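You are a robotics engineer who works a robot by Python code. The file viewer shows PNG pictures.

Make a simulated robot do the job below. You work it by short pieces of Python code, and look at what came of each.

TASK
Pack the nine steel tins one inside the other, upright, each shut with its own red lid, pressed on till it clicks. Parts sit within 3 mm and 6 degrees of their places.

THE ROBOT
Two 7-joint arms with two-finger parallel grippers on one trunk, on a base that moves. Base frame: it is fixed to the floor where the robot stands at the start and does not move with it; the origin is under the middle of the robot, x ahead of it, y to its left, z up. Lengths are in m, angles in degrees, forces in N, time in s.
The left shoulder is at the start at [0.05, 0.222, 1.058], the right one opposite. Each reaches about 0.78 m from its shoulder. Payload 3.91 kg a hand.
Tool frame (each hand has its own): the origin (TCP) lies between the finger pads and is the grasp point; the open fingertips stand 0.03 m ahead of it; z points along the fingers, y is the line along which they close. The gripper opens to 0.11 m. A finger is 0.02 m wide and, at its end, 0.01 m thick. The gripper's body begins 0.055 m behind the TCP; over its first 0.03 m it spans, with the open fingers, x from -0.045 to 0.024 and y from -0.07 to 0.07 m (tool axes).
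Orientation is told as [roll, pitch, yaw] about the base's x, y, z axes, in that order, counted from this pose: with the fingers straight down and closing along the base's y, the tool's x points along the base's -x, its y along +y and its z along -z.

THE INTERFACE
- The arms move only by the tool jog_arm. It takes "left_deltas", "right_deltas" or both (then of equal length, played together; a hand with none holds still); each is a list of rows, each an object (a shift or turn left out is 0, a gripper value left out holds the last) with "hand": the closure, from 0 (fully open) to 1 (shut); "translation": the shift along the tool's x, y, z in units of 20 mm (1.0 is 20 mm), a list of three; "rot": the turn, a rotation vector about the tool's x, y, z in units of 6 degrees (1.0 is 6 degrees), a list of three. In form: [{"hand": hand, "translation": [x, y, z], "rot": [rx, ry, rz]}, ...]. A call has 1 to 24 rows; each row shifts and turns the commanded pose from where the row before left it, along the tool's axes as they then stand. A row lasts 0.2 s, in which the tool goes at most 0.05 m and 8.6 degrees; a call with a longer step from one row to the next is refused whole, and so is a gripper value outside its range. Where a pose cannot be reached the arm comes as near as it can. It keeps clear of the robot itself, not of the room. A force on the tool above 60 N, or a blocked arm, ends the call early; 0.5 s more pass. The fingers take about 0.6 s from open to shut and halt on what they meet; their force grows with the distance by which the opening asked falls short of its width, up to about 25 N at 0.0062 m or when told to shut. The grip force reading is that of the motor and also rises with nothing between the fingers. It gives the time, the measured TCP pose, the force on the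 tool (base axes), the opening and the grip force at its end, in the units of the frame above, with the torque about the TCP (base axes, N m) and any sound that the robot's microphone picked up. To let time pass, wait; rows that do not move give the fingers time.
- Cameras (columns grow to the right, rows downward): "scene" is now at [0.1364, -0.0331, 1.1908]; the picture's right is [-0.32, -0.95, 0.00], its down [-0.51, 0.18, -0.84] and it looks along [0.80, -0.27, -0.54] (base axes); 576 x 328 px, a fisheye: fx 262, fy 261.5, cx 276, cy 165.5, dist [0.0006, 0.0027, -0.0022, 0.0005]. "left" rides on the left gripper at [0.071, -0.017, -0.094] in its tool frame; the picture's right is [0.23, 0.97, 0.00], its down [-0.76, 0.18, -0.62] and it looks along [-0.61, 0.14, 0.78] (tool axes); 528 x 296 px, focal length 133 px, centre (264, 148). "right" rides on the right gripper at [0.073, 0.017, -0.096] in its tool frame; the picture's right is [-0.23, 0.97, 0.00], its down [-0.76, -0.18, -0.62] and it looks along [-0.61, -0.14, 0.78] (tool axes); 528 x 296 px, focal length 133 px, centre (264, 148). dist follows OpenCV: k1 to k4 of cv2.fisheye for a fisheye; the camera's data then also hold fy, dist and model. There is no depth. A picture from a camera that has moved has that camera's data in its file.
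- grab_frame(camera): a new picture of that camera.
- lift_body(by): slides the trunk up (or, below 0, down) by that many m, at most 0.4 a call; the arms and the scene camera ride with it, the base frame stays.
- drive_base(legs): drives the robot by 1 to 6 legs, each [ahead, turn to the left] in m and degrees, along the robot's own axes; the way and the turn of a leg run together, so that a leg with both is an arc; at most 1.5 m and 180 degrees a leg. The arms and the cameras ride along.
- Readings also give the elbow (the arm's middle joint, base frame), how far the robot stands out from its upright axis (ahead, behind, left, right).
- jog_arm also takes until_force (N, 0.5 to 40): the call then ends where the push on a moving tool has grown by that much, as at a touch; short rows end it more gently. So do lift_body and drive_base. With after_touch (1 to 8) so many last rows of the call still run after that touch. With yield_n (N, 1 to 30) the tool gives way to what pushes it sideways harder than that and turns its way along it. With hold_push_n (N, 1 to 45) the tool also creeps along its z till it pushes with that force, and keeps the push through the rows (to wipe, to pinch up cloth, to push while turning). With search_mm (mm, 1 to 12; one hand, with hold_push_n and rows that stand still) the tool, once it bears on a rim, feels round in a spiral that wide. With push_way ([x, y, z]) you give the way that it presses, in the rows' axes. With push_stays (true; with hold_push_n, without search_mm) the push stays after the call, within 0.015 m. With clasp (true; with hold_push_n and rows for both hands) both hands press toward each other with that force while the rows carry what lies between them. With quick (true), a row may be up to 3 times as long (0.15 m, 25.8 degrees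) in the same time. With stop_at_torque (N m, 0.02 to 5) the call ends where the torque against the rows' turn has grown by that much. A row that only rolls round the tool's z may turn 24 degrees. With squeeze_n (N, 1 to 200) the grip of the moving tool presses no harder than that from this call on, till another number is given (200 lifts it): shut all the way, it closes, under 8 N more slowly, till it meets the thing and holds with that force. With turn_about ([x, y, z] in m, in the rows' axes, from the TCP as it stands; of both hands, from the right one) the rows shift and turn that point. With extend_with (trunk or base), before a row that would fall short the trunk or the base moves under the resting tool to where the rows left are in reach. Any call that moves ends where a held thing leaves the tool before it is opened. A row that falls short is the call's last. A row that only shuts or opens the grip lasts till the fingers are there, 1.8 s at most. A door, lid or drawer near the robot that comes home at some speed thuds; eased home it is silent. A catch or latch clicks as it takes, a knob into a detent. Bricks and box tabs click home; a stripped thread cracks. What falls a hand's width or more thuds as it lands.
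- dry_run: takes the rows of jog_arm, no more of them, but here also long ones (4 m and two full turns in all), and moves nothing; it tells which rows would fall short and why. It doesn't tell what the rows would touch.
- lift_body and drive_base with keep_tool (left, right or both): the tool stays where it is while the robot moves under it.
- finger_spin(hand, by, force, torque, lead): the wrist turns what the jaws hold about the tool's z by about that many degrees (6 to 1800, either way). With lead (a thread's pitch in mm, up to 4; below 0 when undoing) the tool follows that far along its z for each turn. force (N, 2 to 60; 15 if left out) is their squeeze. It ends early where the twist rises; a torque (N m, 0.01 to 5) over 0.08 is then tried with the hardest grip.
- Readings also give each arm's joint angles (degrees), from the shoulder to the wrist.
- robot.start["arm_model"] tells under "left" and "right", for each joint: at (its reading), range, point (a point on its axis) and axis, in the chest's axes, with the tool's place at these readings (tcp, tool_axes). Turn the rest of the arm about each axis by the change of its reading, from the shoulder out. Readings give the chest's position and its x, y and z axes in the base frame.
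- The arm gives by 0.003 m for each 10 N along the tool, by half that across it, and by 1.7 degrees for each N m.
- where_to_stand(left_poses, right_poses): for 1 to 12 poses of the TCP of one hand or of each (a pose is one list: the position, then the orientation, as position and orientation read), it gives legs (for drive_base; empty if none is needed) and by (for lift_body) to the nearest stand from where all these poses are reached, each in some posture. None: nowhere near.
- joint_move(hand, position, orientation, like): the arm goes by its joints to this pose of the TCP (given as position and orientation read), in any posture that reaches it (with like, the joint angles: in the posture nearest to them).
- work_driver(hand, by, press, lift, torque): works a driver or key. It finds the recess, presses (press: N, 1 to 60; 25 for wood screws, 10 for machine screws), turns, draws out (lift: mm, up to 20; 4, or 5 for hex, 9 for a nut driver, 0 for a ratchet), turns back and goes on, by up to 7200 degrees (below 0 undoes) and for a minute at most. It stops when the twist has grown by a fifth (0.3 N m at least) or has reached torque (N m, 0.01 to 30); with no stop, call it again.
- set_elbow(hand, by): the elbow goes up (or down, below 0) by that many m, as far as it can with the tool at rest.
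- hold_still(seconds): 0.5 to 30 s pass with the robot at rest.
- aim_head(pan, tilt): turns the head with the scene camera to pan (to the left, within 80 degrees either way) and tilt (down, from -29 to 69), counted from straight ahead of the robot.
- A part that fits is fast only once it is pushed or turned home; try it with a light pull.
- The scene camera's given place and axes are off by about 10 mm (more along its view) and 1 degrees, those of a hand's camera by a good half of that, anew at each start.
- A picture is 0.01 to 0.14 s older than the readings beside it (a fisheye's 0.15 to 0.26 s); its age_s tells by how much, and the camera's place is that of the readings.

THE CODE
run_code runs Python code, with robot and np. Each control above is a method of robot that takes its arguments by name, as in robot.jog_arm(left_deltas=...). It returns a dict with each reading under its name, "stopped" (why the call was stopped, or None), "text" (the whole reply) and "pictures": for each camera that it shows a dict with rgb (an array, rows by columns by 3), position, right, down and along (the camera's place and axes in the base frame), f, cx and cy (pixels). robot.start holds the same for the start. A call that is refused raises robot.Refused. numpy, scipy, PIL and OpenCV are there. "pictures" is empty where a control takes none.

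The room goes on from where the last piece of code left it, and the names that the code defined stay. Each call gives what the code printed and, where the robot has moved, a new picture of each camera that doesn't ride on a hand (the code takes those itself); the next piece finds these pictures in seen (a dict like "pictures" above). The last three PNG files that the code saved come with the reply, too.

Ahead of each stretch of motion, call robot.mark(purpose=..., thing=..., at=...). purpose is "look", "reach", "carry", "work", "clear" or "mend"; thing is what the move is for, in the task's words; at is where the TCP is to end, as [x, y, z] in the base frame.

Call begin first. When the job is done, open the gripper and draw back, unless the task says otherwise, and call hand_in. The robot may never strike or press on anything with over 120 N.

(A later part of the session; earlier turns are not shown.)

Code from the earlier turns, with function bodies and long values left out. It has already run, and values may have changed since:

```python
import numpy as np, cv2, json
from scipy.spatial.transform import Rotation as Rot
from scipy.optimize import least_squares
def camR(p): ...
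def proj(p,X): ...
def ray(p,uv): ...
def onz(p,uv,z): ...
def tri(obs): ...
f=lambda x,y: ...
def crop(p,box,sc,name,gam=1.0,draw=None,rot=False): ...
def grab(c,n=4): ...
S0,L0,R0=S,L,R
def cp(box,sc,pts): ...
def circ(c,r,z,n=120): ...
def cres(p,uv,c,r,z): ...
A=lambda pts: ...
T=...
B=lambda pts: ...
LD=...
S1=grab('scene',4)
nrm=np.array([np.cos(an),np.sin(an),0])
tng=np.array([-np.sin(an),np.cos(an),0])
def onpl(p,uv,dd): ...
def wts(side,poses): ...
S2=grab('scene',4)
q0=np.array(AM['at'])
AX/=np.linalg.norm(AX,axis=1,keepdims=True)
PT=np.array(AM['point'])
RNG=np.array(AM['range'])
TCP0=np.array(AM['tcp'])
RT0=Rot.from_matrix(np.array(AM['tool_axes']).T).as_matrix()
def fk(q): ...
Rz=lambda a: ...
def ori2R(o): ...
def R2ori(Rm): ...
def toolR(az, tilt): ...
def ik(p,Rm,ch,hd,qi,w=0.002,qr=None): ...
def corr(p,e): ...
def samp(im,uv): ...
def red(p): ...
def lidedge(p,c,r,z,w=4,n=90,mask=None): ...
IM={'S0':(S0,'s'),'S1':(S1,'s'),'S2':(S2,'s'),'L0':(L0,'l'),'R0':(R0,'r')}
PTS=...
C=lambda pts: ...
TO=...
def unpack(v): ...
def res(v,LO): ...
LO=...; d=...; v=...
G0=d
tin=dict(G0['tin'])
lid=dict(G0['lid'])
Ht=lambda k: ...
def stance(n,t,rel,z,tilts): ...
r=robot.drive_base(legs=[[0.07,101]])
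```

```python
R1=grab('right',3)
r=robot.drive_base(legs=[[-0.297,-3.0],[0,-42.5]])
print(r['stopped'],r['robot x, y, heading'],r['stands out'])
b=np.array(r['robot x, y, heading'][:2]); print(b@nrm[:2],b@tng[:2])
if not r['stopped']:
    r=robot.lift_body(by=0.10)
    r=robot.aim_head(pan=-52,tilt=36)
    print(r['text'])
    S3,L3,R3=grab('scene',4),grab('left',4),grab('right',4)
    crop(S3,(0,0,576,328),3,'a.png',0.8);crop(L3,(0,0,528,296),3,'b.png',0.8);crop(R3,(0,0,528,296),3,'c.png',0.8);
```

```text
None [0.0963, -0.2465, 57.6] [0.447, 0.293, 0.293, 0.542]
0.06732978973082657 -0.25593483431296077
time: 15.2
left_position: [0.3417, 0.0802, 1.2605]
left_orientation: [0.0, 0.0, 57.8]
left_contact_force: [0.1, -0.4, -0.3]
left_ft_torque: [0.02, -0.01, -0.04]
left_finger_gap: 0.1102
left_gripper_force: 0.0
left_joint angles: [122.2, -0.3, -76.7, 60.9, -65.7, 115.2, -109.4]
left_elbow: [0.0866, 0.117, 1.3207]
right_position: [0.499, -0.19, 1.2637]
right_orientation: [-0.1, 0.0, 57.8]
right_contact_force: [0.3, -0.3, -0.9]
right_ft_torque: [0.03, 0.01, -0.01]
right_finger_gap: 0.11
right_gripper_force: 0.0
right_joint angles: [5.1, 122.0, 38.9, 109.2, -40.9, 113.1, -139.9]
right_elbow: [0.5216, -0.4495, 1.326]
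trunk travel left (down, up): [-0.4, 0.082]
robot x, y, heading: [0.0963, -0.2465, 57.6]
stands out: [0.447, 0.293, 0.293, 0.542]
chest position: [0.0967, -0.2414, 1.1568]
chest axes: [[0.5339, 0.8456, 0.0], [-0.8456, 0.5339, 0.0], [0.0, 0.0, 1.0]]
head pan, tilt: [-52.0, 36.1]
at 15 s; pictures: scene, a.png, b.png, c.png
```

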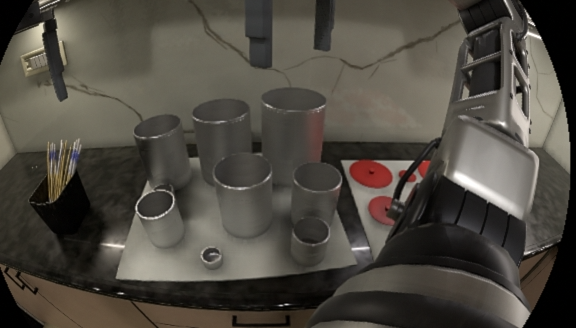

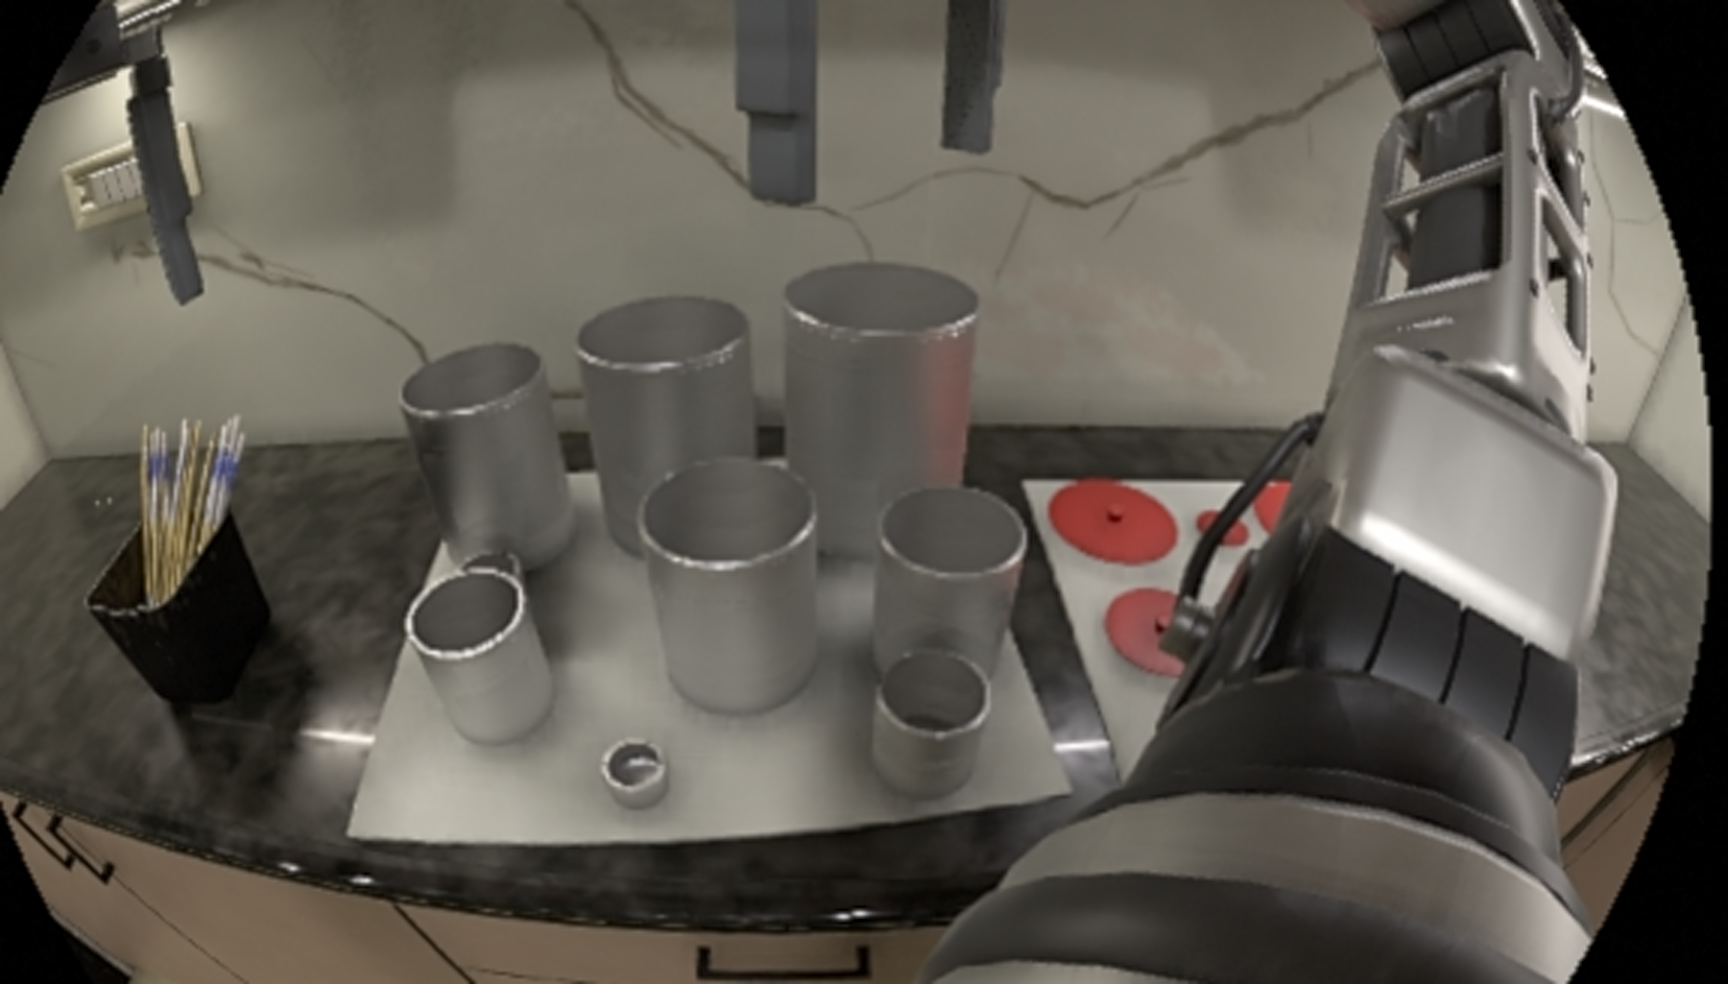

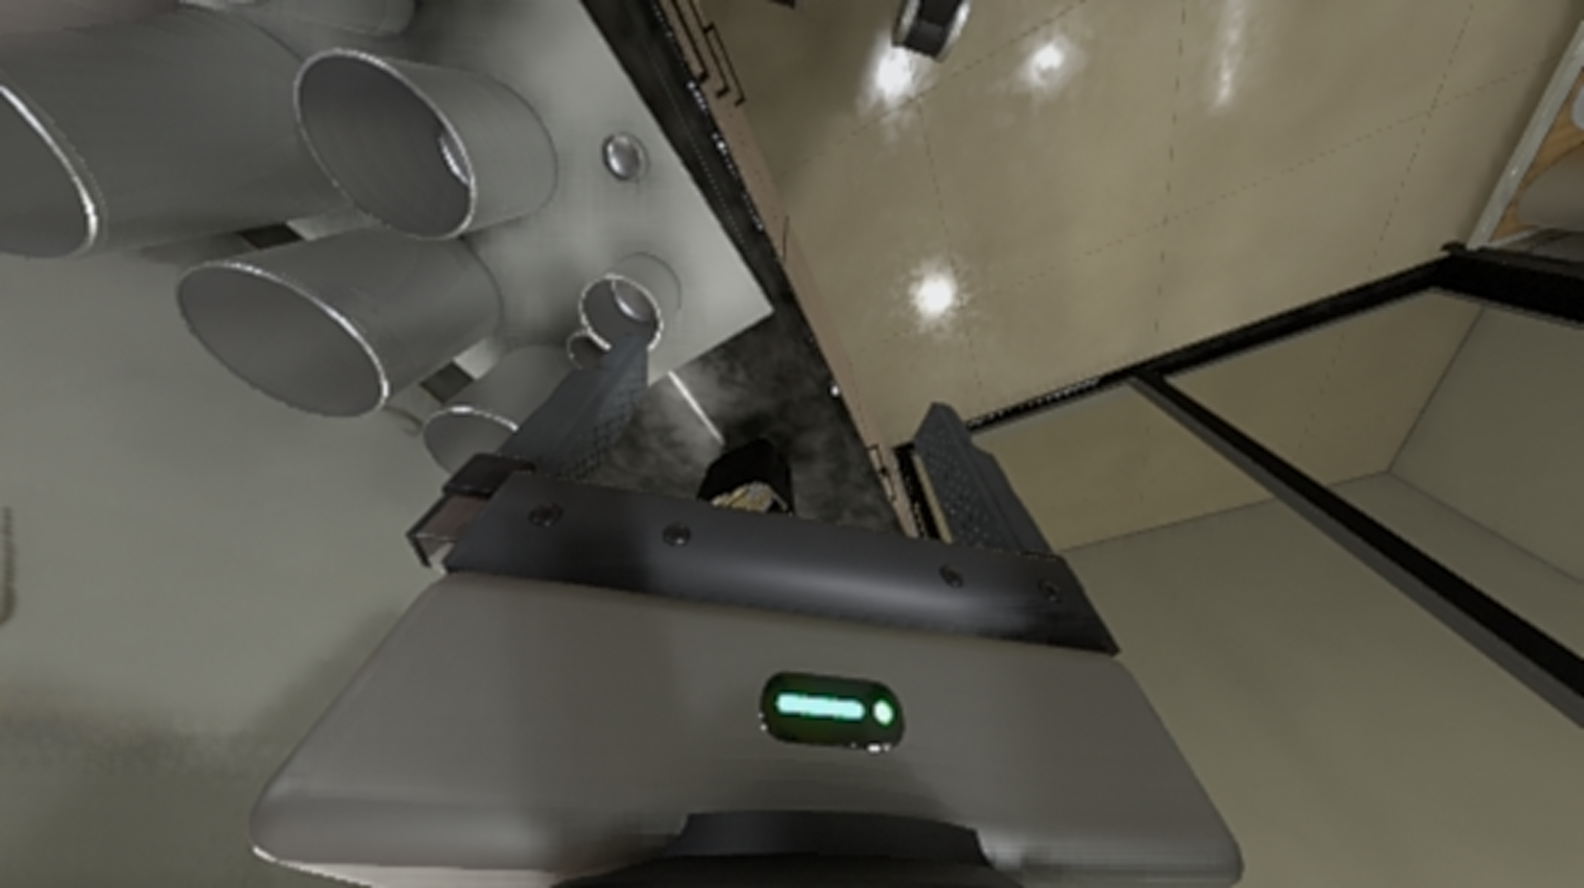

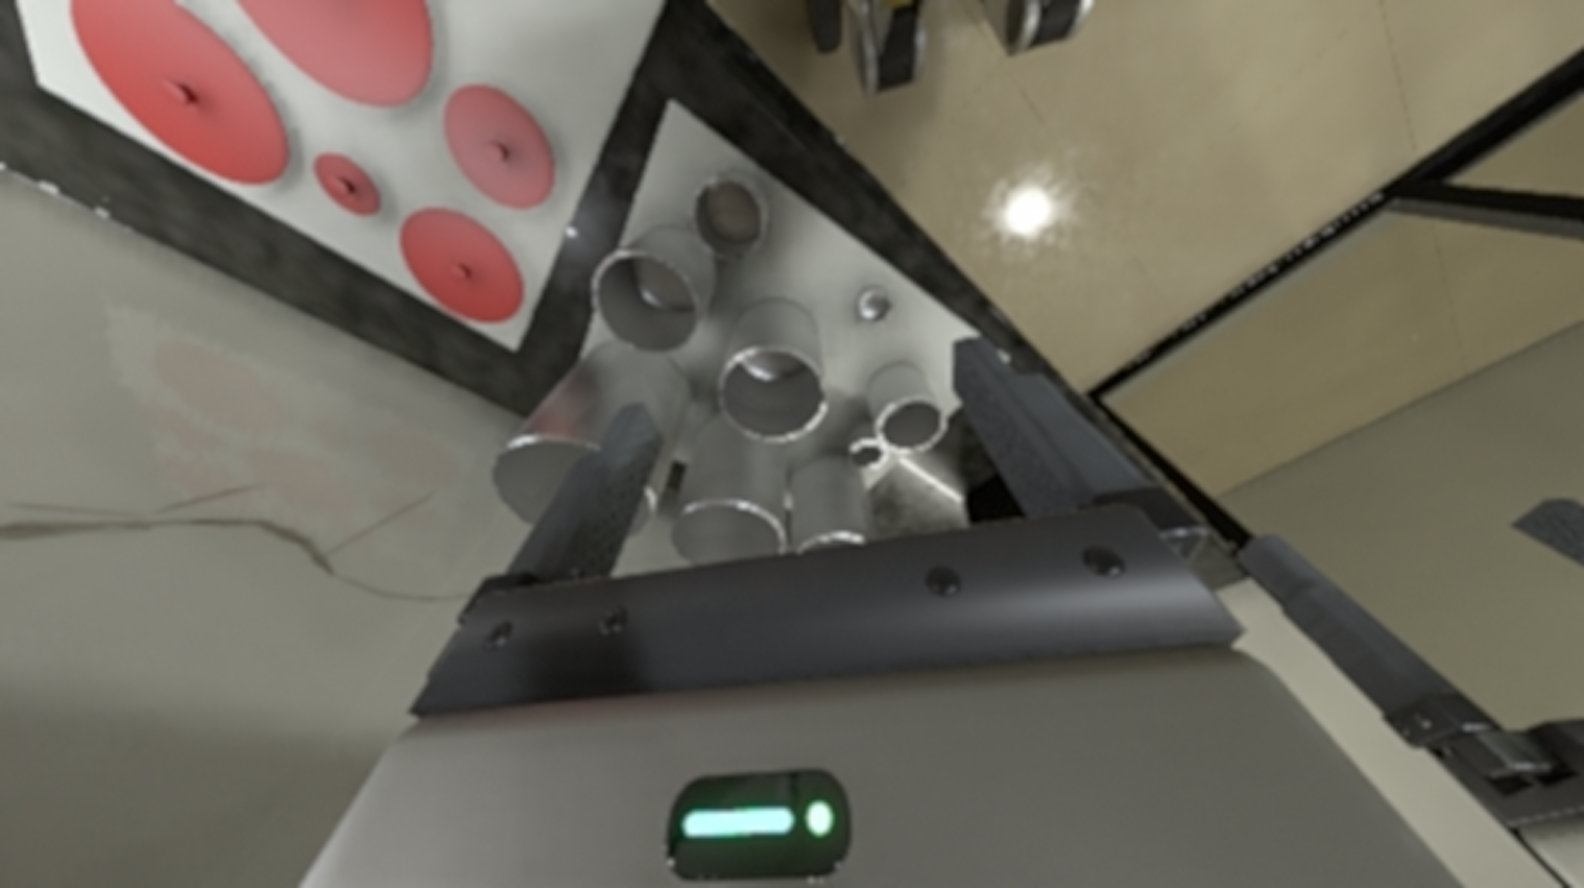

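```python
import itertools
def boxpts(c,ax,lo,hi,step=0.008):
    g=[np.linspace(l,h,max(2,int((h-l)/step)+1)) for l,h in zip(lo,hi)]
    Pq=np.array(list(itertools.product(*g))); m=((np.abs(Pq-lo)<1e-9)|(np.abs(Pq-hi)<1e-9)).sum(1)
    return c+Pq@ax.T,m
CAMP=np.array([0.073,0.017,-0.096]); CAMR=np.array([[-0.23,0.97,0],[-0.76,-0.18,-0.62],[-0.61,-0.14,0.78]]).T
def gmodel(gap,edges=False,step=0.008,left=False):
    I=np.eye(3);Z=np.zeros(3);h=gap/2;cp_,cr=CAMP,CAMR
    if left: cp_=np.array([0.071,-0.017,-0.094]);cr=np.array([[0.23,0.97,0],[-0.76,0.18,-0.62],[-0.61,0.14,0.78]]).T
    Bx=[('fin',Z,I,[-.01,h,0],[.01,h+.01,.03]),('fin',Z,I,[-.01,-h-.01,0],[.01,-h,.03]),('fin2',Z,I,[-.012,h,-.055],[.012,h+.015,0]),('fin2',Z,I,[-.012,-h-.015,-.055],[.012,-h,0]),
        ('body',Z,I,[-.045,-.066,-.11],[.024,.066,-.055]),('cam',cp_,cr,[-.022,-.022,-.026],[.022,.022,0.002]),('wrist',Z,I,[-.04,-.04,-.235],[.04,.04,-.11])]
    out=[];nm=[]
    for n,c,ax,lo,hi in Bx:
        Pq,m=boxpts(c,ax,np.array(lo),np.array(hi),step); Pq=Pq[m>=(2 if edges else 1)]; out.append(Pq); nm+=[n]*len(Pq)
    return np.concatenate(out),np.array(nm)
s=robot.start
Sc=corr(S1,G0['s'])
dr=[]
for side in('left','right'):
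    Pq,_=gmodel(0.11,True,0.002,side=='left'); X=np.array(s[side+'_position'])+Pq@ori2R(s[side+'_orientation']).T
    dr.append((proj(Sc,X),(0,255,0)))
crop(S1,(90,0,290,270),5,'a.png',0.6,dr);crop(S1,(400,0,576,280),5,'b.png',0.6,dr)
Rc=corr(R0,G0['r']); Pq,nm=gmodel(0.11,True,0.001); X=np.array(s['right_position'])+Pq[(nm=='fin')|(nm=='fin2')]@ori2R(s['right_orientation']).T
crop(R0,(150,90,420,220),6,'c.png',0.6,[(proj(Rc,X),(0,255,0)),(proj(R0,X),(255,255,0))]);
```

```text
at 15 s; pictures: a.png, b.png, c.png
```

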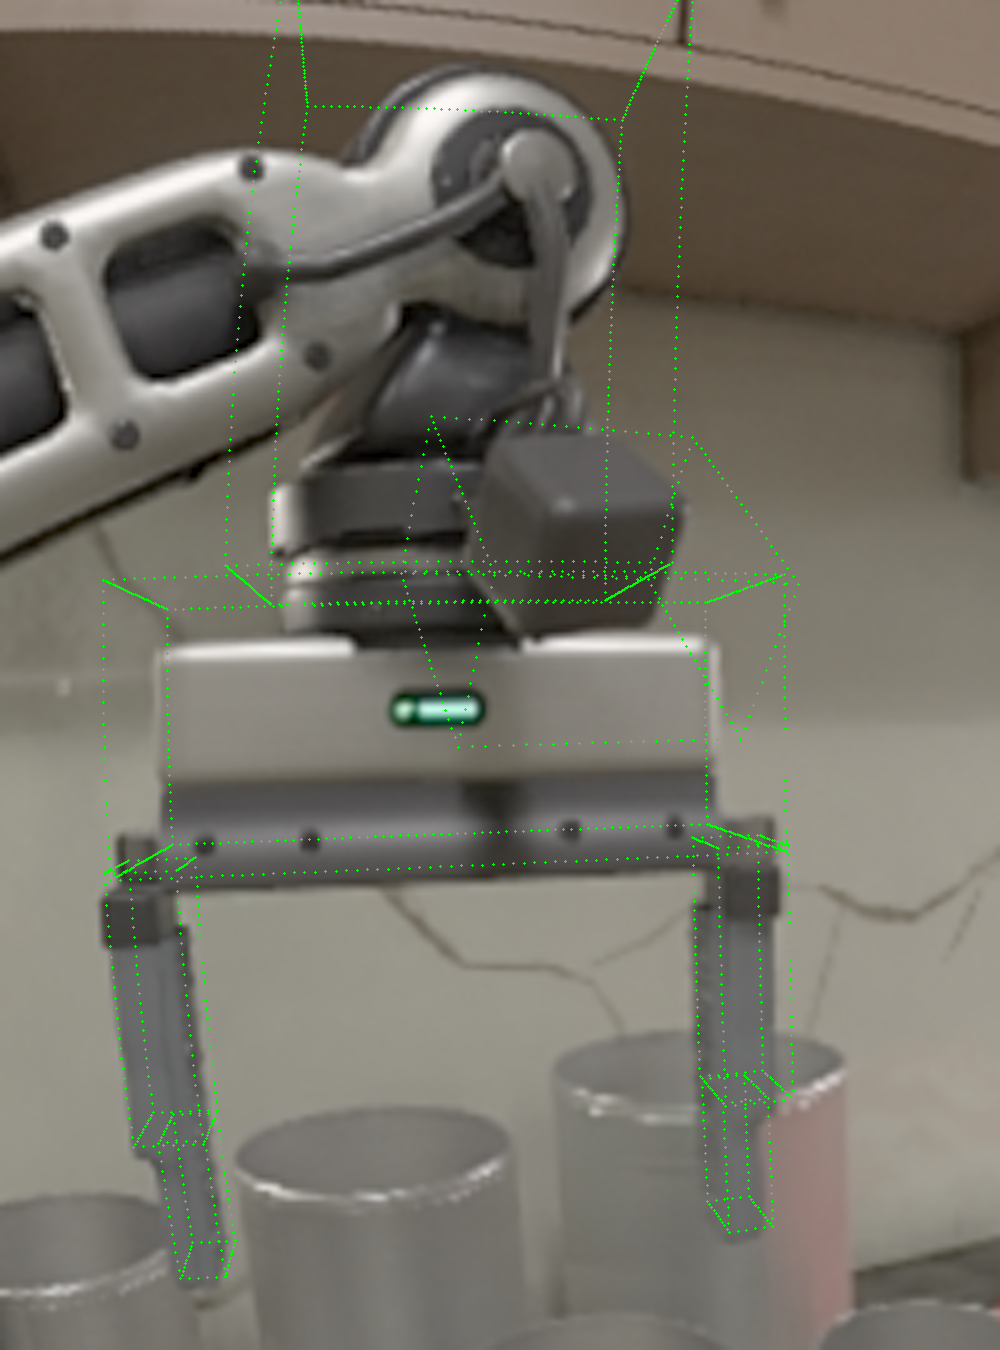

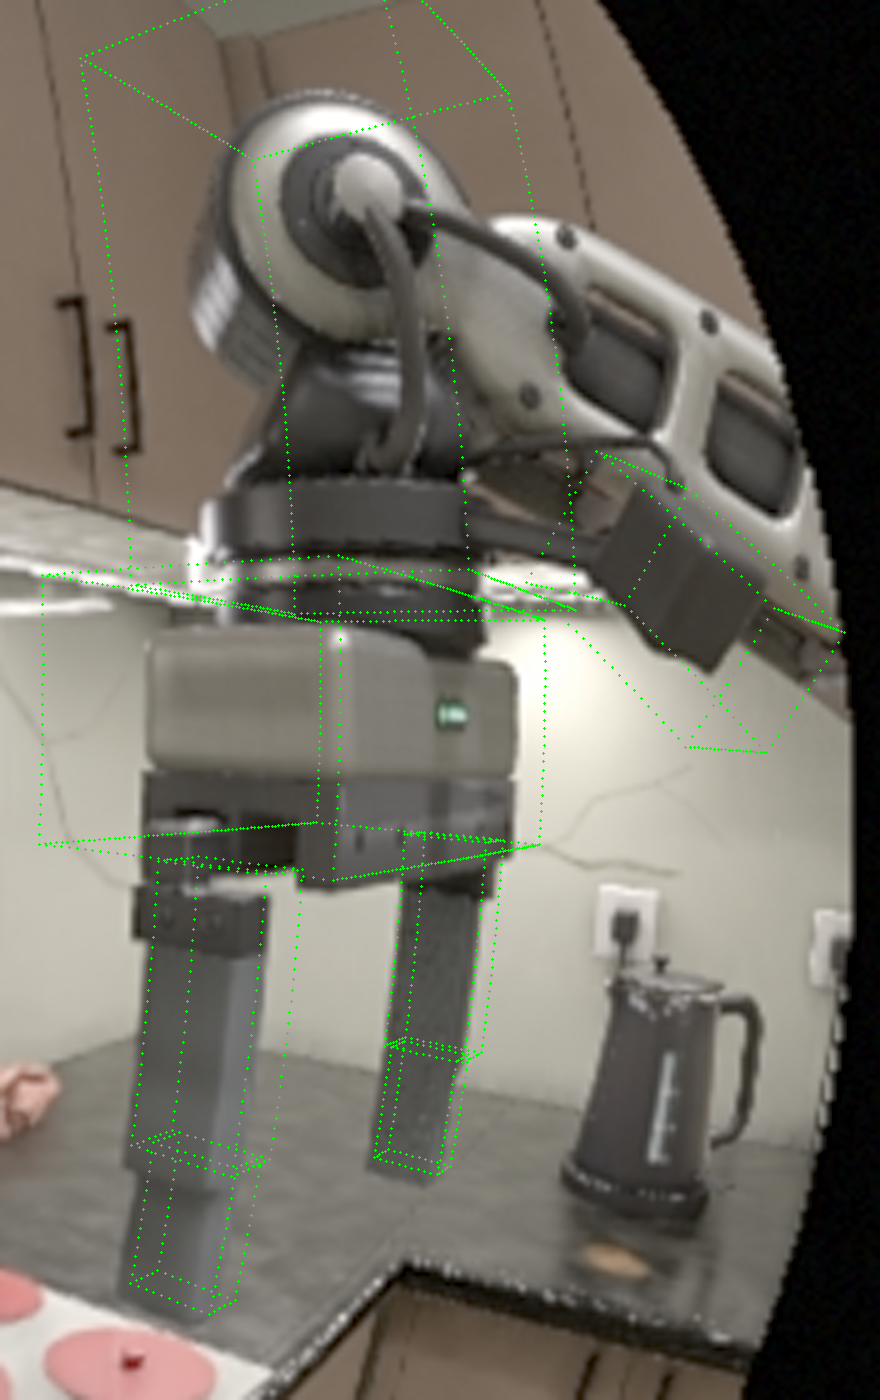

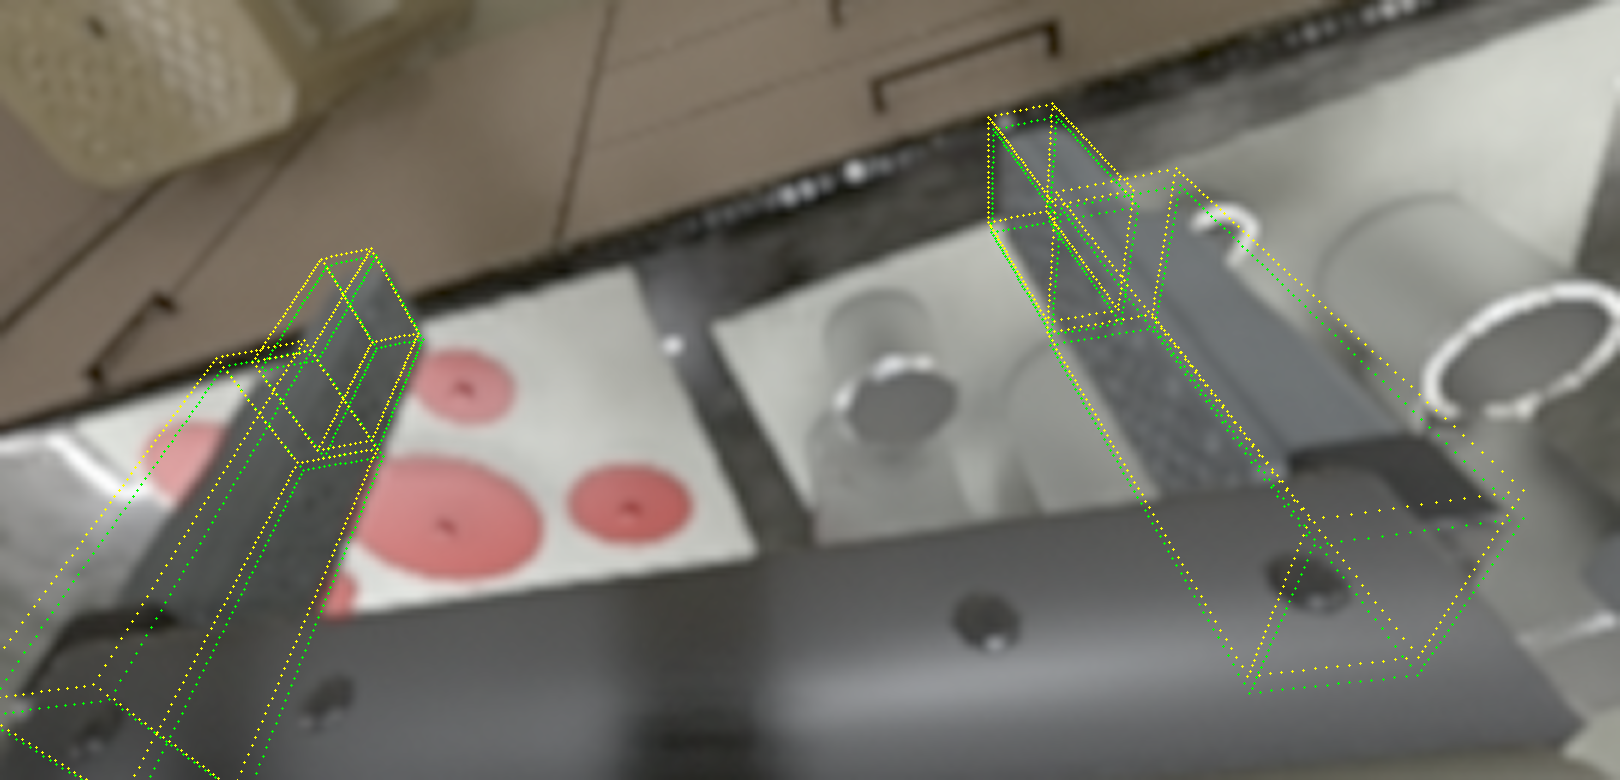

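```python
from scipy.interpolate import PchipInterpolator, CubicSpline
ST={'r':r}
def upd(r):
    ST['r']=r; return r
def meas():
    r=ST['r']; return np.array(r['right_position']),ori2R(r['right_orientation'])
def R2at(Rm):
    y=Rm[:,1]; az=np.degrees(np.arctan2(y[1],y[0]))+90; u=np.array([np.cos(np.radians(az)),np.sin(np.radians(az)),0])
    return az,np.degrees(np.arctan2(Rm[:,2]@u,-Rm[2,2]))
def tipof(p,Rm): return p+0.03*Rm[:,2]
ST['cmd']=meas(); ST['az']=237.8; ST['hand']=0.0
def plan(wps,v=0.042,w=8.0,start=None,ease=(True,True),acc=0.012):
    # wps: (x,y,z,az,tilt) of the fingertip
    p0,R0_=start if start else ST['cmd']; az,tl=R2at(R0_); az+=360*round((ST['az']-az)/360)
    Wp=np.array([np.r_[tipof(p0,R0_),az,tl]]+[np.array(x,float) for x in wps])
    seg=np.maximum(np.linalg.norm(np.diff(Wp[:,:3],axis=0),axis=1),np.linalg.norm(np.diff(Wp[:,3:],axis=0),axis=1)*v/w)+1e-6
    u=np.r_[0,np.cumsum(seg)]; sp=PchipInterpolator(u,Wp) if len(u)>2 else (lambda x:Wp[0]+np.outer(x/u[-1],Wp[1]-Wp[0]))
    uu=np.linspace(0,u[-1],600); Q=sp(uu)
    ds=np.maximum(np.linalg.norm(np.diff(Q[:,:3],axis=0),axis=1),np.linalg.norm(np.diff(Q[:,3:],axis=0),axis=1)*v/w); s=np.r_[0,np.cumsum(ds)]
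    for n in range(1,200):
        i=np.arange(n); st=np.full(n,v)
        if ease[0]: st=np.minimum(st,acc*(i+1))
        if ease[1]: st=np.minimum(st,acc*(n-i)*0.8)
        if st.sum()>=s[-1]: break
    ss=np.cumsum(st)*s[-1]/st.sum(); Qs=sp(np.interp(ss,s,uu))
    Err=Rot.from_matrix(R0_@toolR(az,tl).T).as_rotvec()
    out=[]
    for j,q in enumerate(Qs):
        Rm=Rot.from_rotvec(Err*max(0,1-(j+1)/min(n,4))).as_matrix()@toolR(q[3],q[4]); out.append((q[:3]-0.03*Rm[:,2],Rm,q[3]))
    return out
def torows(path,hand=None,start=None):
    p,Rm=start if start else ST['cmd']; rows=[]
    for i,(p2,R2,_) in enumerate(path):
        row={'translation':(Rm.T@(p2-p)/0.02).tolist(),'rot':(np.degrees(Rot.from_matrix(Rm.T@R2).as_rotvec())/6).tolist()}
        if hand is not None: row['hand']=float(hand[i] if np.ndim(hand) else hand)
        rows.append(row); p,Rm=p2,R2
    return rows
ZT=0.802; Rt=lambda k:0.0234+0.0082*(k-1)
standing=set(range(1,10))
def clear(path,gap=0.03,load=None,skip=()):
    Pq,nm=gmodel(gap); best={}
    for j,(p,Rm,_) in enumerate(path):
        X=p+Pq@Rm.T; n2=nm
        if load is not None:
            tp=tipof(p,Rm); Y=np.concatenate([circ(tp,load[0],tp[2]-z,40) for z in np.linspace(0.003,load[1],6)]); X=np.r_[X,Y]; n2=np.r_[nm,['load']*len(Y)]
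        ob={}
        for k in standing:
            rr=np.linalg.norm(X[:,:2]-tin[k],axis=1)-Rt(k); dz=X[:,2]-Ht(k)
            if k in skip: rr=np.where((n2=='fin')|(n2=='fin2')|(n2=='load'),9,rr)
            ob['tin%d'%k]=np.where((rr<0)&(dz<0),np.maximum(rr,dz),np.hypot(np.maximum(rr,0),np.maximum(dz,0)))
        n_=X@nrm;t_=X@tng
        ob['niche']=np.hypot(np.maximum(0.665-n_,0),np.maximum(1.53-X[:,2],0))
        ob['cab']=np.linalg.norm(np.c_[np.maximum(0.665-n_,0),np.maximum(1.41-X[:,2],0),np.maximum(np.minimum(t_+0.52,0.10-t_),0)],axis=1)
        ob['wall']=1.0-n_
        ob['table']=np.where((n2=='fin')|(n2=='load'),9,X[:,2]-ZT-0.025)
        for k,dd in ob.items():
            i=np.argmin(dd)
            if k not in best or dd[i]<best[k][0]: best[k]=(round(float(dd[i]),3),str(n2[i]),j)
    return {k:x for k,x in best.items() if x[0]<0.035}
def dry(path):
    rows=torows(path)
    if len(rows)>24: rows=torows([path[i] for i in np.linspace(0,len(path)-1,24).round().astype(int)])
    return robot.dry_run(right_deltas=rows)['text']
def show(r=None):
    r=r or ST['r']; p,Rm=np.array(r['right_position']),ori2R(r['right_orientation'])
    print('t',r['time'],'stop:',r['stopped'],'| tip',tipof(p,Rm),'az/tilt',np.round(R2at(Rm),1),'roll %.1f'%np.degrees(Rm[2,1]),'| dcmd',np.round((p-ST['cmd'][0])*1000,1),'| F',r['right_contact_force'],'T',r['right_ft_torque'],'gap',r['right_finger_gap'],'gf',r['right_gripper_force'])
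    print('   q',r['right_joint angles'],'elb',r['right_elbow'],'chest',r['chest position'])
    ex={k:v for k,v in r.items() if k not in robot.start and k not in('pictures','text')}
    if ex: print('   ',ex)
def go(path,hand=None,quiet=False,**kw):
    n=len(path); nc=-(-n//24); idx=np.array_split(np.arange(n),nc)
    for ix in idx:
        pp=[path[i] for i in ix]; hh=hand if hand is None or not np.ndim(hand) else [hand[i] for i in ix]
        r=upd(robot.jog_arm(right_deltas=torows(pp,hh),**kw))
        if r['stopped'] or kw.get('hold_push_n'):
            ST['cmd']=meas(); az=R2at(ST['cmd'][1])[0]; ST['az']=az+360*round((pp[-1][2]-az)/360); break
        ST['cmd']=pp[-1][:2]; ST['az']=pp[-1][2]
        if np.linalg.norm(meas()[0]-ST['cmd'][0])>0.012: print('FELL SHORT'); break
    if not quiet: show(r)
    return r
hv=lambda gap:1-gap/0.11
ch=np.array(ST['r']['chest position']); SH=ch+Rz(57.7)@PT[1]; print(SH)
path=plan([(0.60,-0.40,1.12,165,-5),(0.545,-0.63,0.96,96,-12),(*lid[1],0.90,90,-12)])
print(len(path),clear(path,0.11),dry(path))
```

```text
[ 0.3112 -0.3179  1.1568]
23 {} right hand would fall short: row 16, 17, 18, 19, 20, 21, 22 (row 16: joint 2, 6 at its end (1 is at the shoulder); short by 0.022 m and 6.0 degrees; another posture of the arm reaches the last pose; with extend_with the robot looks for a place from which the rows are in reach)
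at 15 s; pictures: scene
```

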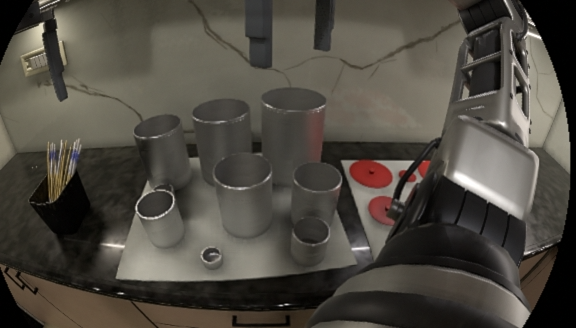

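```python
import time
t0=time.time()
for nm,wp in {
'wide':[(0.70,-0.35,1.12,180,-5),(0.66,-0.60,1.0,120,-12),(*lid[1],0.90,90,-12)],
'wide120':[(0.70,-0.35,1.12,190,-5),(0.66,-0.60,1.0,140,-12),(*lid[1],0.90,122,-12)],
'low':[(0.62,-0.33,1.03,180,-5),(0.60,-0.55,0.92,120,-12),(*lid[1],0.88,90,-12)],
'far':[(0.62,-0.33,1.08,260,5),(0.60,-0.55,0.96,290,12),(*lid[1],0.90,300,12)],
'far25':[(0.62,-0.33,1.08,260,10),(0.60,-0.55,0.96,290,25),(*lid[1],0.90,300,25)],
'keep':[(0.62,-0.33,1.08,230,-5),(0.60,-0.55,0.96,210,-12),(*lid[1],0.90,200,-12)],
'lid2':[(0.70,-0.35,1.08,280,10),(0.8,-0.52,0.96,320,22),(*lid[2],0.85,335,22)],
'lid4':[(0.65,-0.40,1.08,270,10),(0.72,-0.7,0.96,300,30),(*lid[4],0.85,312,30)],
'tin2':[(0.58,-0.05,1.12,220,-10),(*tin[2],1.0,200,-12),(*tin[2],0.84,200,-12)],
}.items():
    path=plan(wp); print(nm,len(path),dry(path))
print(time.time()-t0)
```

```text
wide 23 right hand would fall short: row 19, 20, 21, 22, 23 (row 19: joint 2, 6 at its end (1 is at the shoulder); short by 0.018 m and 3.0 degrees; another posture of the arm reaches the last pose; with extend_with the robot looks for a place from which the rows are in reach)
wide120 22 right hand would fall short: row 18, 19, 20, 21, 22 (row 18: joint 2, 6 at its end (1 is at the shoulder); short by 0.031 m and 3.0 degrees; another posture of the arm reaches the last pose; with extend_with the robot looks for a place from which the rows are in reach)
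low 22 right hand would fall short: row 15, 16, 17, 18, 19, 20 (row 15: joint 2 at its end (1 is at the shoulder); short by 0.023 m and 5.0 degrees; another posture of the arm reaches the last pose; with extend_with the robot looks for a place from which the rows are in reach)
far 19 right hand would fall short: row 6, 7, 8, 9, 10, 11, 12, 13, 14, 17, 18, 19 (row 6: joint 6, 7 at its end (1 is at the shoulder); short by 0.027 m and 3.0 degrees; another posture of the arm reaches the last pose; with extend_with the robot looks for a place from which the rows are in reach)
far25 19 right hand would fall short: row 6, 7, 8, 9, 10, 11, 12, 13, 14, 16, 17, 18, 19 (row 6: joint 6, 7 at its end (1 is at the shoulder); short by 0.029 m and 3.0 degrees; another posture of the arm reaches the last pose; with extend_with the robot looks for a place from which the rows are in reach)
keep 19 right hand would fall short: row 9, 10, 11, 12, 13, 14, 15, 16, 17, 18, 19 (row 9: joint 6, 7 at its end (1 is at the shoulder); short by 0.005 m and 0.0 degrees; another posture of the arm reaches the last pose; with extend_with the robot looks for a place from which the rows are in reach)
lid2 19 right hand would fall short: row 5, 6, 7, 8, 9, 10, 11, 12, 13, 14, 15, 16, 17, 19 (row 5: joint 6, 7 at its end (1 is at the shoulder); short by 0.035 m and 5.0 degrees; another posture of the arm reaches the last pose; with extend_with the robot looks for a place from which the rows are in reach)
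lid4 22 right hand would fall short: row 5, 6, 7, 8, 9, 10, 11, 12, 13, 14, 15, 16, 17, 19, 21, 22 (row 5: joint 6, 7 at its end (1 is at the shoulder); short by 0.02 m and 2.0 degrees; another posture of the arm reaches the last pose; with extend_with the robot looks for a place from which the rows are in reach)
tin2 18 right hand would fall short: row 11, 12, 13, 15, 16, 17 (row 11: joint 1, 2 at its end (1 is at the shoulder); short by 0.006 m and 0.0 degrees; another posture of the arm reaches the last pose; with extend_with the robot looks for a place from which the rows are in reach)
4.5729687213897705
at 15 s; pictures: scene
```

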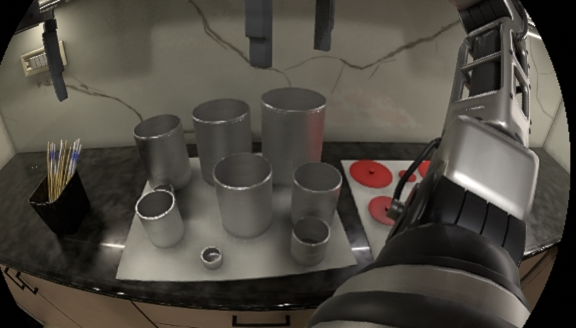

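```python
from scipy.optimize import lsq_linear
def rotm(a,t):
    x,y,z=a;c,s_=np.cos(t),np.sin(t);K=np.array([[0,-z,y],[z,0,-x],[-y,x,0]]);return np.eye(3)+s_*K+(1-c)*K@K
def fkj(q):
    Rm=np.eye(3);t=np.zeros(3);pts=np.zeros((7,3));ax=np.zeros((7,3))
    for i in range(7):
        pts[i]=Rm@PT[i]+t; ax[i]=Rm@AX[i]; Ri=rotm(AX[i],np.radians(q[i]-q0[i])); t=t+Rm@(PT[i]-Ri@PT[i]); Rm=Rm@Ri
    p=Rm@TCP0+t; return p,Rm@RT0,pts,np.r_[np.cross(ax,p-pts).T,ax.T]
def chest():
    r=ST['r']; return np.array(r['chest position']),np.array(r['chest axes']).T
def track(path,q,wr=0.3,lam=0.02,it=6,cent=0.0,chs=None):
    c,Cr=chs or chest(); q=np.array(q,float); out=[]; mid=RNG.mean(1);half=(RNG[:,1]-RNG[:,0])/2
    for p,Rm,_ in path:
        pl=Cr.T@(p-c);Rl=Cr.T@Rm
        for _ in range(it):
            a,b,pts,J=fkj(q); e=np.r_[pl-a,Rot.from_matrix(Rl@b.T).as_rotvec()]; Wt=np.r_[1,1,1,wr,wr,wr]
            dq0=-cent*((q-mid)/half)**3
            lo=np.maximum(np.radians(RNG[:,0]-q),-.25);hi=np.minimum(np.radians(RNG[:,1]-q),.25)
            dq=lsq_linear(np.r_[J*Wt[:,None],lam*np.eye(7)],np.r_[e*Wt,lam*dq0],bounds=(lo-1e-9,hi+1e-9),method='bvls').x; q=q+np.degrees(dq)
        a,b,pts,J=fkj(q); out.append((q.copy(),np.linalg.norm(pl-a),np.degrees(Rot.from_matrix(Rl@b.T).magnitude()),pts@Cr.T+c))
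    return out
qn=ST['r']['right_joint angles']
for nm,wp in {'first':[(0.60,-0.40,1.12,165,-5),(0.545,-0.63,0.96,96,-12),(*lid[1],0.90,90,-12)],
'tin2':[(0.58,-0.05,1.12,220,-10),(*tin[2],1.0,200,-12),(*tin[2],0.84,200,-12)]}.items():
    print(nm)
    for j,(q,e,er,pts) in enumerate(track(plan(wp),qn)): print(j+1,q.round().astype(int),'%.3f %.1f'%(e,er),pts[3].round(2))
```

```text
first
1 [   6  121   38  109  -42  114 -139] 0.000 0.0 [ 0.52 -0.45  1.32]
2 [  10  119   33  110  -44  115 -136] 0.000 0.0 [ 0.52 -0.46  1.31]
3 [  19  118   23  111  -46  115 -134] 0.000 0.0 [ 0.51 -0.48  1.3 ]
4 [  30  117   11  112  -49  115 -132] 0.000 0.0 [ 0.51 -0.5   1.29]
5 [  40  118   -1  113  -52  115 -129] 0.000 0.0 [ 0.5  -0.52  1.28]
6 [  49  119  -11  114  -55  115 -127] 0.000 0.0 [ 0.48 -0.54  1.26]
7 [  57  121  -21  115  -58  114 -124] 0.000 0.0 [ 0.47 -0.55  1.25]
8 [  62  125  -29  116  -60  113 -122] 0.000 0.0 [ 0.45 -0.57  1.25]
9 [  66  129  -36  117  -63  110 -120] 0.000 0.0 [ 0.43 -0.58  1.24]
10 [  69  133  -42  118  -65  108 -118] 0.000 0.0 [ 0.41 -0.59  1.24]
11 [  71  137  -48  119  -68  106 -115] 0.000 0.0 [ 0.39 -0.6   1.24]
12 [  73  142  -53  120  -70  104 -112] 0.000 0.0 [ 0.37 -0.6   1.23]
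13 [  75  145  -57  121  -73  102 -108] 0.000 0.0 [ 0.35 -0.61  1.23]
14 [  81  147  -61  121  -78  105 -104] 0.000 0.0 [ 0.34 -0.61  1.2 ]
15 [ 91 147 -64 122 -86 112 -99] 0.000 0.0 [ 0.33 -0.62  1.16]
16 [ 96 147 -68 120 -92 115 -95] 0.010 0.5 [ 0.33 -0.61  1.14]
17 [ 98 147 -71 117 -97 115 -92] 0.025 1.6 [ 0.33 -0.61  1.13]
18 [ 100  147  -75  112 -102  115  -90] 0.039 2.8 [ 0.34 -0.61  1.12]
19 [ 104  147  -80  106 -109  115  -89] 0.051 4.2 [ 0.34 -0.61  1.1 ]
20 [ 109  147  -82  100 -115  115  -92] 0.059 5.3 [ 0.34 -0.61  1.08]
21 [ 114  147  -84   95 -122  115  -95] 0.063 6.0 [ 0.35 -0.6   1.06]
22 [ 118  147  -85   91 -126  115  -98] 0.067 6.3 [ 0.35 -0.59  1.05]
23 [ 120  147  -85   89 -129  115 -101] 0.068 6.4 [ 0.35 -0.59  1.04]
tin2
1 [   4  122   38  109  -43  111 -140] 0.000 0.0 [ 0.52 -0.45  1.33]
2 [   2  122   37  110  -46  107 -139] 0.000 0.0 [ 0.53 -0.44  1.32]
3 [  -1  122   36  111  -50  101 -137] 0.000 0.0 [ 0.53 -0.43  1.32]
4 [  -6  124   34  111  -54   94 -134] 0.000 0.0 [ 0.53 -0.42  1.33]
5 [ -12  127   33  109  -57   87 -131] 0.000 0.0 [ 0.54 -0.4   1.34]
6 [ -19  130   33  106  -59   81 -128] 0.000 0.0 [ 0.54 -0.37  1.34]
7 [ -26  135   33  101  -60   76 -126] 0.000 0.0 [ 0.54 -0.33  1.35]
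8 [ -33  140   34   94  -59   73 -125] 0.000 0.0 [ 0.54 -0.3   1.35]
9 [ -40  145   35   85  -58   71 -124] 0.000 0.0 [ 0.54 -0.26  1.34]
10 [ -51  147   45   74  -63   75 -121] 0.000 0.0 [ 0.55 -0.22  1.31]
11 [ -66  147   65   64  -78   83 -118] 0.004 0.4 [ 0.56 -0.19  1.25]
12 [ -66  147   59   66  -76   75 -115] 0.026 3.0 [ 0.56 -0.19  1.25]
13 [ -66  147   53   69  -74   68 -113] 0.032 3.7 [ 0.57 -0.19  1.25]
14 [ -66  147   46   72  -72   61 -112] 0.041 4.3 [ 0.57 -0.19  1.25]
15 [ -66  147   41   75  -72   54 -110] 0.052 5.2 [ 0.57 -0.19  1.25]
16 [ -66  147   37   78  -72   49 -109] 0.062 5.8 [ 0.57 -0.2   1.25]
17 [ -66  147   35   79  -72   46 -108] 0.070 6.3 [ 0.57 -0.2   1.25]
18 [ -66  147   34   80  -72   45 -107] 0.075 6.5 [ 0.57 -0.2   1.25]
at 15 s; pictures: none, as the robot has not moved
```

```python
def iksols(p,Rm,n=40,chs=None,seed=0):
    rg=np.random.default_rng(seed); sols=[]
    for _ in range(n):
        qi=rg.uniform(RNG[:,0]*.8,RNG[:,1]*.9); qi[3]=rg.uniform(40,120); qi[5]=rg.uniform(20,100)*(1 if rg.random()<.85 else -1)
        q,e,er,pts=ftrack([(p,Rm,0)],qi,it=40,chs=chs)[-1]
        if e<5e-4 and er<.1 and all(np.abs(q-s_).max()>14 for s_ in sols): sols.append(q)
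    return sols
def ftrack(path,q,wr=0.3,lam=0.02,it=4,chs=None):
    c,Cr=chs or chest(); q=np.array(q,float); out=[]; Wt=np.r_[1,1,1,wr,wr,wr]
    for p,Rm,_ in path:
        pl=Cr.T@(p-c);Rl=Cr.T@Rm
        for _ in range(it):
            a,b,pts,J=fkj(q); e=np.r_[pl-a,Rot.from_matrix(Rl@b.T).as_rotvec()]*Wt
            if np.abs(e).max()<1e-4: break
            Jw=J*Wt[:,None]; free=np.ones(7,bool)
            for _ in range(3):
                Jf=Jw*free; dq=Jf.T@np.linalg.solve(Jf@Jf.T+lam**2*np.eye(6),e)
                bad=free&(((q>=RNG[:,1]-1e-6)&(dq>0))|((q<=RNG[:,0]+1e-6)&(dq<0)))
                if not bad.any(): break
                free&=~bad
            dq*=min(1,.3/max(np.abs(dq).max(),1e-9)); q=np.clip(q+np.degrees(dq),RNG[:,0],RNG[:,1])
        a,b,pts,J=fkj(q); out.append((q.copy(),np.linalg.norm(pl-a),np.degrees(Rot.from_matrix(Rl@b.T).magnitude()),pts@Cr.T+c))
    return out
def armclear(pts,stand,chs=None):
    c,Cr=chs or chest()
    X=np.r_[np.linspace(pts[1],pts[3],10)[3:],np.linspace(pts[3],pts[5],12)]; rad=np.r_[np.full(7,.06),np.linspace(.06,.045,12)]
    best=(9,'')
    for k in stand:
        dd=np.hypot(np.maximum(np.linalg.norm(X[:,:2]-tin[k],axis=1)-Rt(k),0),np.maximum(X[:,2]-Ht(k),0))-rad; best=min(best,(dd.min(),'tin%d'%k))
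    n_=X@nrm;t_=X@tng
    best=min(best,((np.hypot(np.maximum(.385-n_,0),np.maximum(X[:,2]-.825,0))-rad).min(),'counter'))
    best=min(best,((np.hypot(np.maximum(0.665-n_,0),np.maximum(1.53-X[:,2],0))-rad).min(),'niche'))
    best=min(best,((np.linalg.norm(np.c_[np.maximum(0.665-n_,0),np.maximum(1.41-X[:,2],0),np.maximum(np.minimum(t_+0.52,0.10-t_),0)],axis=1)-rad).min(),'cab'))
    Y=(X[5:]-c)@Cr; best=min(best,((np.hypot(np.maximum(np.abs(Y[:,0]-.02)-.08,0),np.maximum(np.abs(Y[:,1])-.13,0))-rad[5:]).min()+.03,'trunk'))
    return best
def evalq(path,q,stand,chs=None):
    tr=ftrack(path,q,chs=chs); Q=np.array([t[0] for t in tr]); m=np.minimum(Q-RNG[:,0],RNG[:,1]-Q); j=np.unravel_index(m.argmin(),m.shape)
    ac=min(armclear(t[3],stand,chs)+(i,) for i,t in enumerate(tr))
    return dict(err=round(max(t[1] for t in tr),4),marg=round(m.min(),1),mj=(int(j[0]),int(j[1])+1),ac=(round(ac[0],3),ac[1],ac[2]),q0=np.round(q).astype(int).tolist(),q1=Q[-1].round().astype(int).tolist(),dq=round(np.abs(np.diff(Q,axis=0)).max(),0),tr=tr)
def chain(segs,w0):
    Rm=toolR(w0[3],w0[4]); st=(np.array(w0[:3])-0.03*Rm[:,2],Rm); az0=ST['az']; ST['az']=w0[3]; out=[(st[0],st[1],w0[3])]
    for sg in segs:
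        p=plan(sg,start=st,ease=(False,False)); out+=p; st=p[-1][:2]; ST['az']=p[-1][2]
    ST['az']=az0; return out
def pol(r_,a,z,az,tl): return (SH[0]+r_*np.cos(np.radians(a)),SH[1]+r_*np.sin(np.radians(a)),z,az,tl)
def search(path,stand,n=40,top=5,chs=None):
    ev=[evalq(path,q,stand,chs) for q in iksols(*path[0][:2],n=n,chs=chs)]
    ev.sort(key=lambda e:(e['err']>.003,-min(e['marg']/10+.3,e['ac'][0]/.04)))
    for e in ev[:top]: print('   ',{k:(float(x) if isinstance(x,np.floating) else x) for k,x in e.items() if k!='tr'})
    return ev
t0=time.time()
def cyc1(a0,a1=180,tl=-12):
    return chain([[(*lid[1],.815,a0,tl)],[(*lid[1],.87,a0,tl),pol(.38,-15,1.0,(a0+a1)/2-5,tl),pol(.34,35,1.0,a1-10,tl),(*tin[1],.89,a1,tl),(*tin[1],.84,a1,tl)],[(*tin[1],.92,a1,tl),(.60,.07,.98,195,tl),(*tin[2],.93,200,tl),(*tin[2],.84,200,tl)],[(*tin[2],1.02,200,tl)]],(*lid[1],.9,a0,tl))
for a0 in (30,70,110):
    p=cyc1(a0); print(a0,len(p)); ev=search(p,range(2,10))
print(time.time()-t0)
```

```text
30 45
    {'err': 0.0733, 'marg': 0.0, 'mj': (23, 2), 'ac': (np.float64(0.061), 'trunk', 23), 'q0': [155, 58, 71, 97, 43, 45, -111], 'q1': [117, -13, 141, 49, 37, 68, -160], 'dq': 15.0}
    {'err': 0.0747, 'marg': 0.0, 'mj': (6, 1), 'ac': (np.float64(0.108), 'tin6', 39), 'q0': [-66, 24, 93, 97, 61, -114, 142], 'q1': [-66, 147, 60, 65, 104, -76, 65], 'dq': 12.0}
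    {'err': 0.0747, 'marg': 0.0, 'mj': (0, 2), 'ac': (np.float64(0.108), 'tin6', 39), 'q0': [54, 147, -111, 97, -65, 59, -36], 'q1': [-66, 147, 60, 65, -76, 76, -115], 'dq': 23.0}
    {'err': 0.0733, 'marg': 0.0, 'mj': (19, 7), 'ac': (np.float64(0.062), 'trunk', 23), 'q0': [125, 61, 82, 97, 65, 58, -123], 'q1': [117, -13, 141, 49, 37, 68, -160], 'dq': 14.0}
    {'err': 0.0733, 'marg': 0.0, 'mj': (1, 1), 'ac': (np.float64(0.061), 'trunk', 23), 'q0': [170, 54, 67, 97, 27, 40, -100], 'q1': [117, -13, 141, 49, 37, 68, -160], 'dq': 22.0}
70 42
    {'err': 0.0747, 'marg': 0.0, 'mj': (9, 2), 'ac': (np.float64(0.108), 'tin6', 36), 'q0': [-27, 125, -108, 105, 57, 37, -164], 'q1': [-66, 147, 60, 65, -76, 76, -115], 'dq': 69.0}
    {'err': 0.0747, 'marg': 0.0, 'mj': (6, 1), 'ac': (np.float64(0.108), 'tin6', 36), 'q0': [-66, 19, 93, 105, 58, -109, 104], 'q1': [-66, 147, 60, 65, 104, -76, 65], 'dq': 12.0}
    {'err': 0.0747, 'marg': 0.0, 'mj': (0, 2), 'ac': (np.float64(0.108), 'tin6', 36), 'q0': [41, 147, -114, 105, -63, 40, -73], 'q1': [-66, 147, 60, 65, -76, 76, -115], 'dq': 17.0}
    {'err': 0.0733, 'marg': 0.0, 'mj': (1, 1), 'ac': (np.float64(0.061), 'trunk', 20), 'q0': [169, 51, 67, 105, 38, 29, -150], 'q1': [117, -13, 141, 49, 37, 68, -160], 'dq': 14.0}
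    {'err': 0.0747, 'marg': 0.0, 'mj': (8, 2), 'ac': (np.float64(0.108), 'tin6', 36), 'q0': [18, 138, -116, 105, -24, 26, -101], 'q1': [-66, 147, 60, 65, -76, 76, -115], 'dq': 17.0}
110 42
    {'err': 0.0747, 'marg': 0.0, 'mj': (0, 2), 'ac': (np.float64(0.108), 'tin6', 36), 'q0': [32, 147, -119, 110, 131, -22, 56], 'q1': [-66, 147, 60, 65, 104, -76, 65], 'dq': 48.0}
    {'err': 0.0691, 'marg': 0.0, 'mj': (18, 2), 'ac': (np.float64(0.059), 'tin6', 25), 'q0': [148, 56, 70, 110, 80, 43, 136], 'q1': [99, -23, 91, 62, 89, 84, 172], 'dq': 15.0}
    {'err': 0.0747, 'marg': 0.0, 'mj': (0, 2), 'ac': (np.float64(0.108), 'tin6', 36), 'q0': [32, 147, -119, 110, -49, 22, -124], 'q1': [-66, 147, 60, 65, -76, 76, -115], 'dq': 50.0}
    {'err': 0.0692, 'marg': 0.0, 'mj': (2, 1), 'ac': (np.float64(0.057), 'tin6', 25), 'q0': [166, 52, 64, 110, -112, -32, -39], 'q1': [117, -13, 141, 49, -143, -68, 20], 'dq': 14.0}
    {'err': 0.0692, 'marg': 0.0, 'mj': (17, 2), 'ac': (np.float64(0.057), 'tin6', 25), 'q0': [119, 60, 83, 110, -88, -59, -45], 'q1': [117, -13, 141, 49, -143, -68, 20], 'dq': 19.0}
12.492074012756348
at 15 s; pictures: none, as the robot has not moved
```

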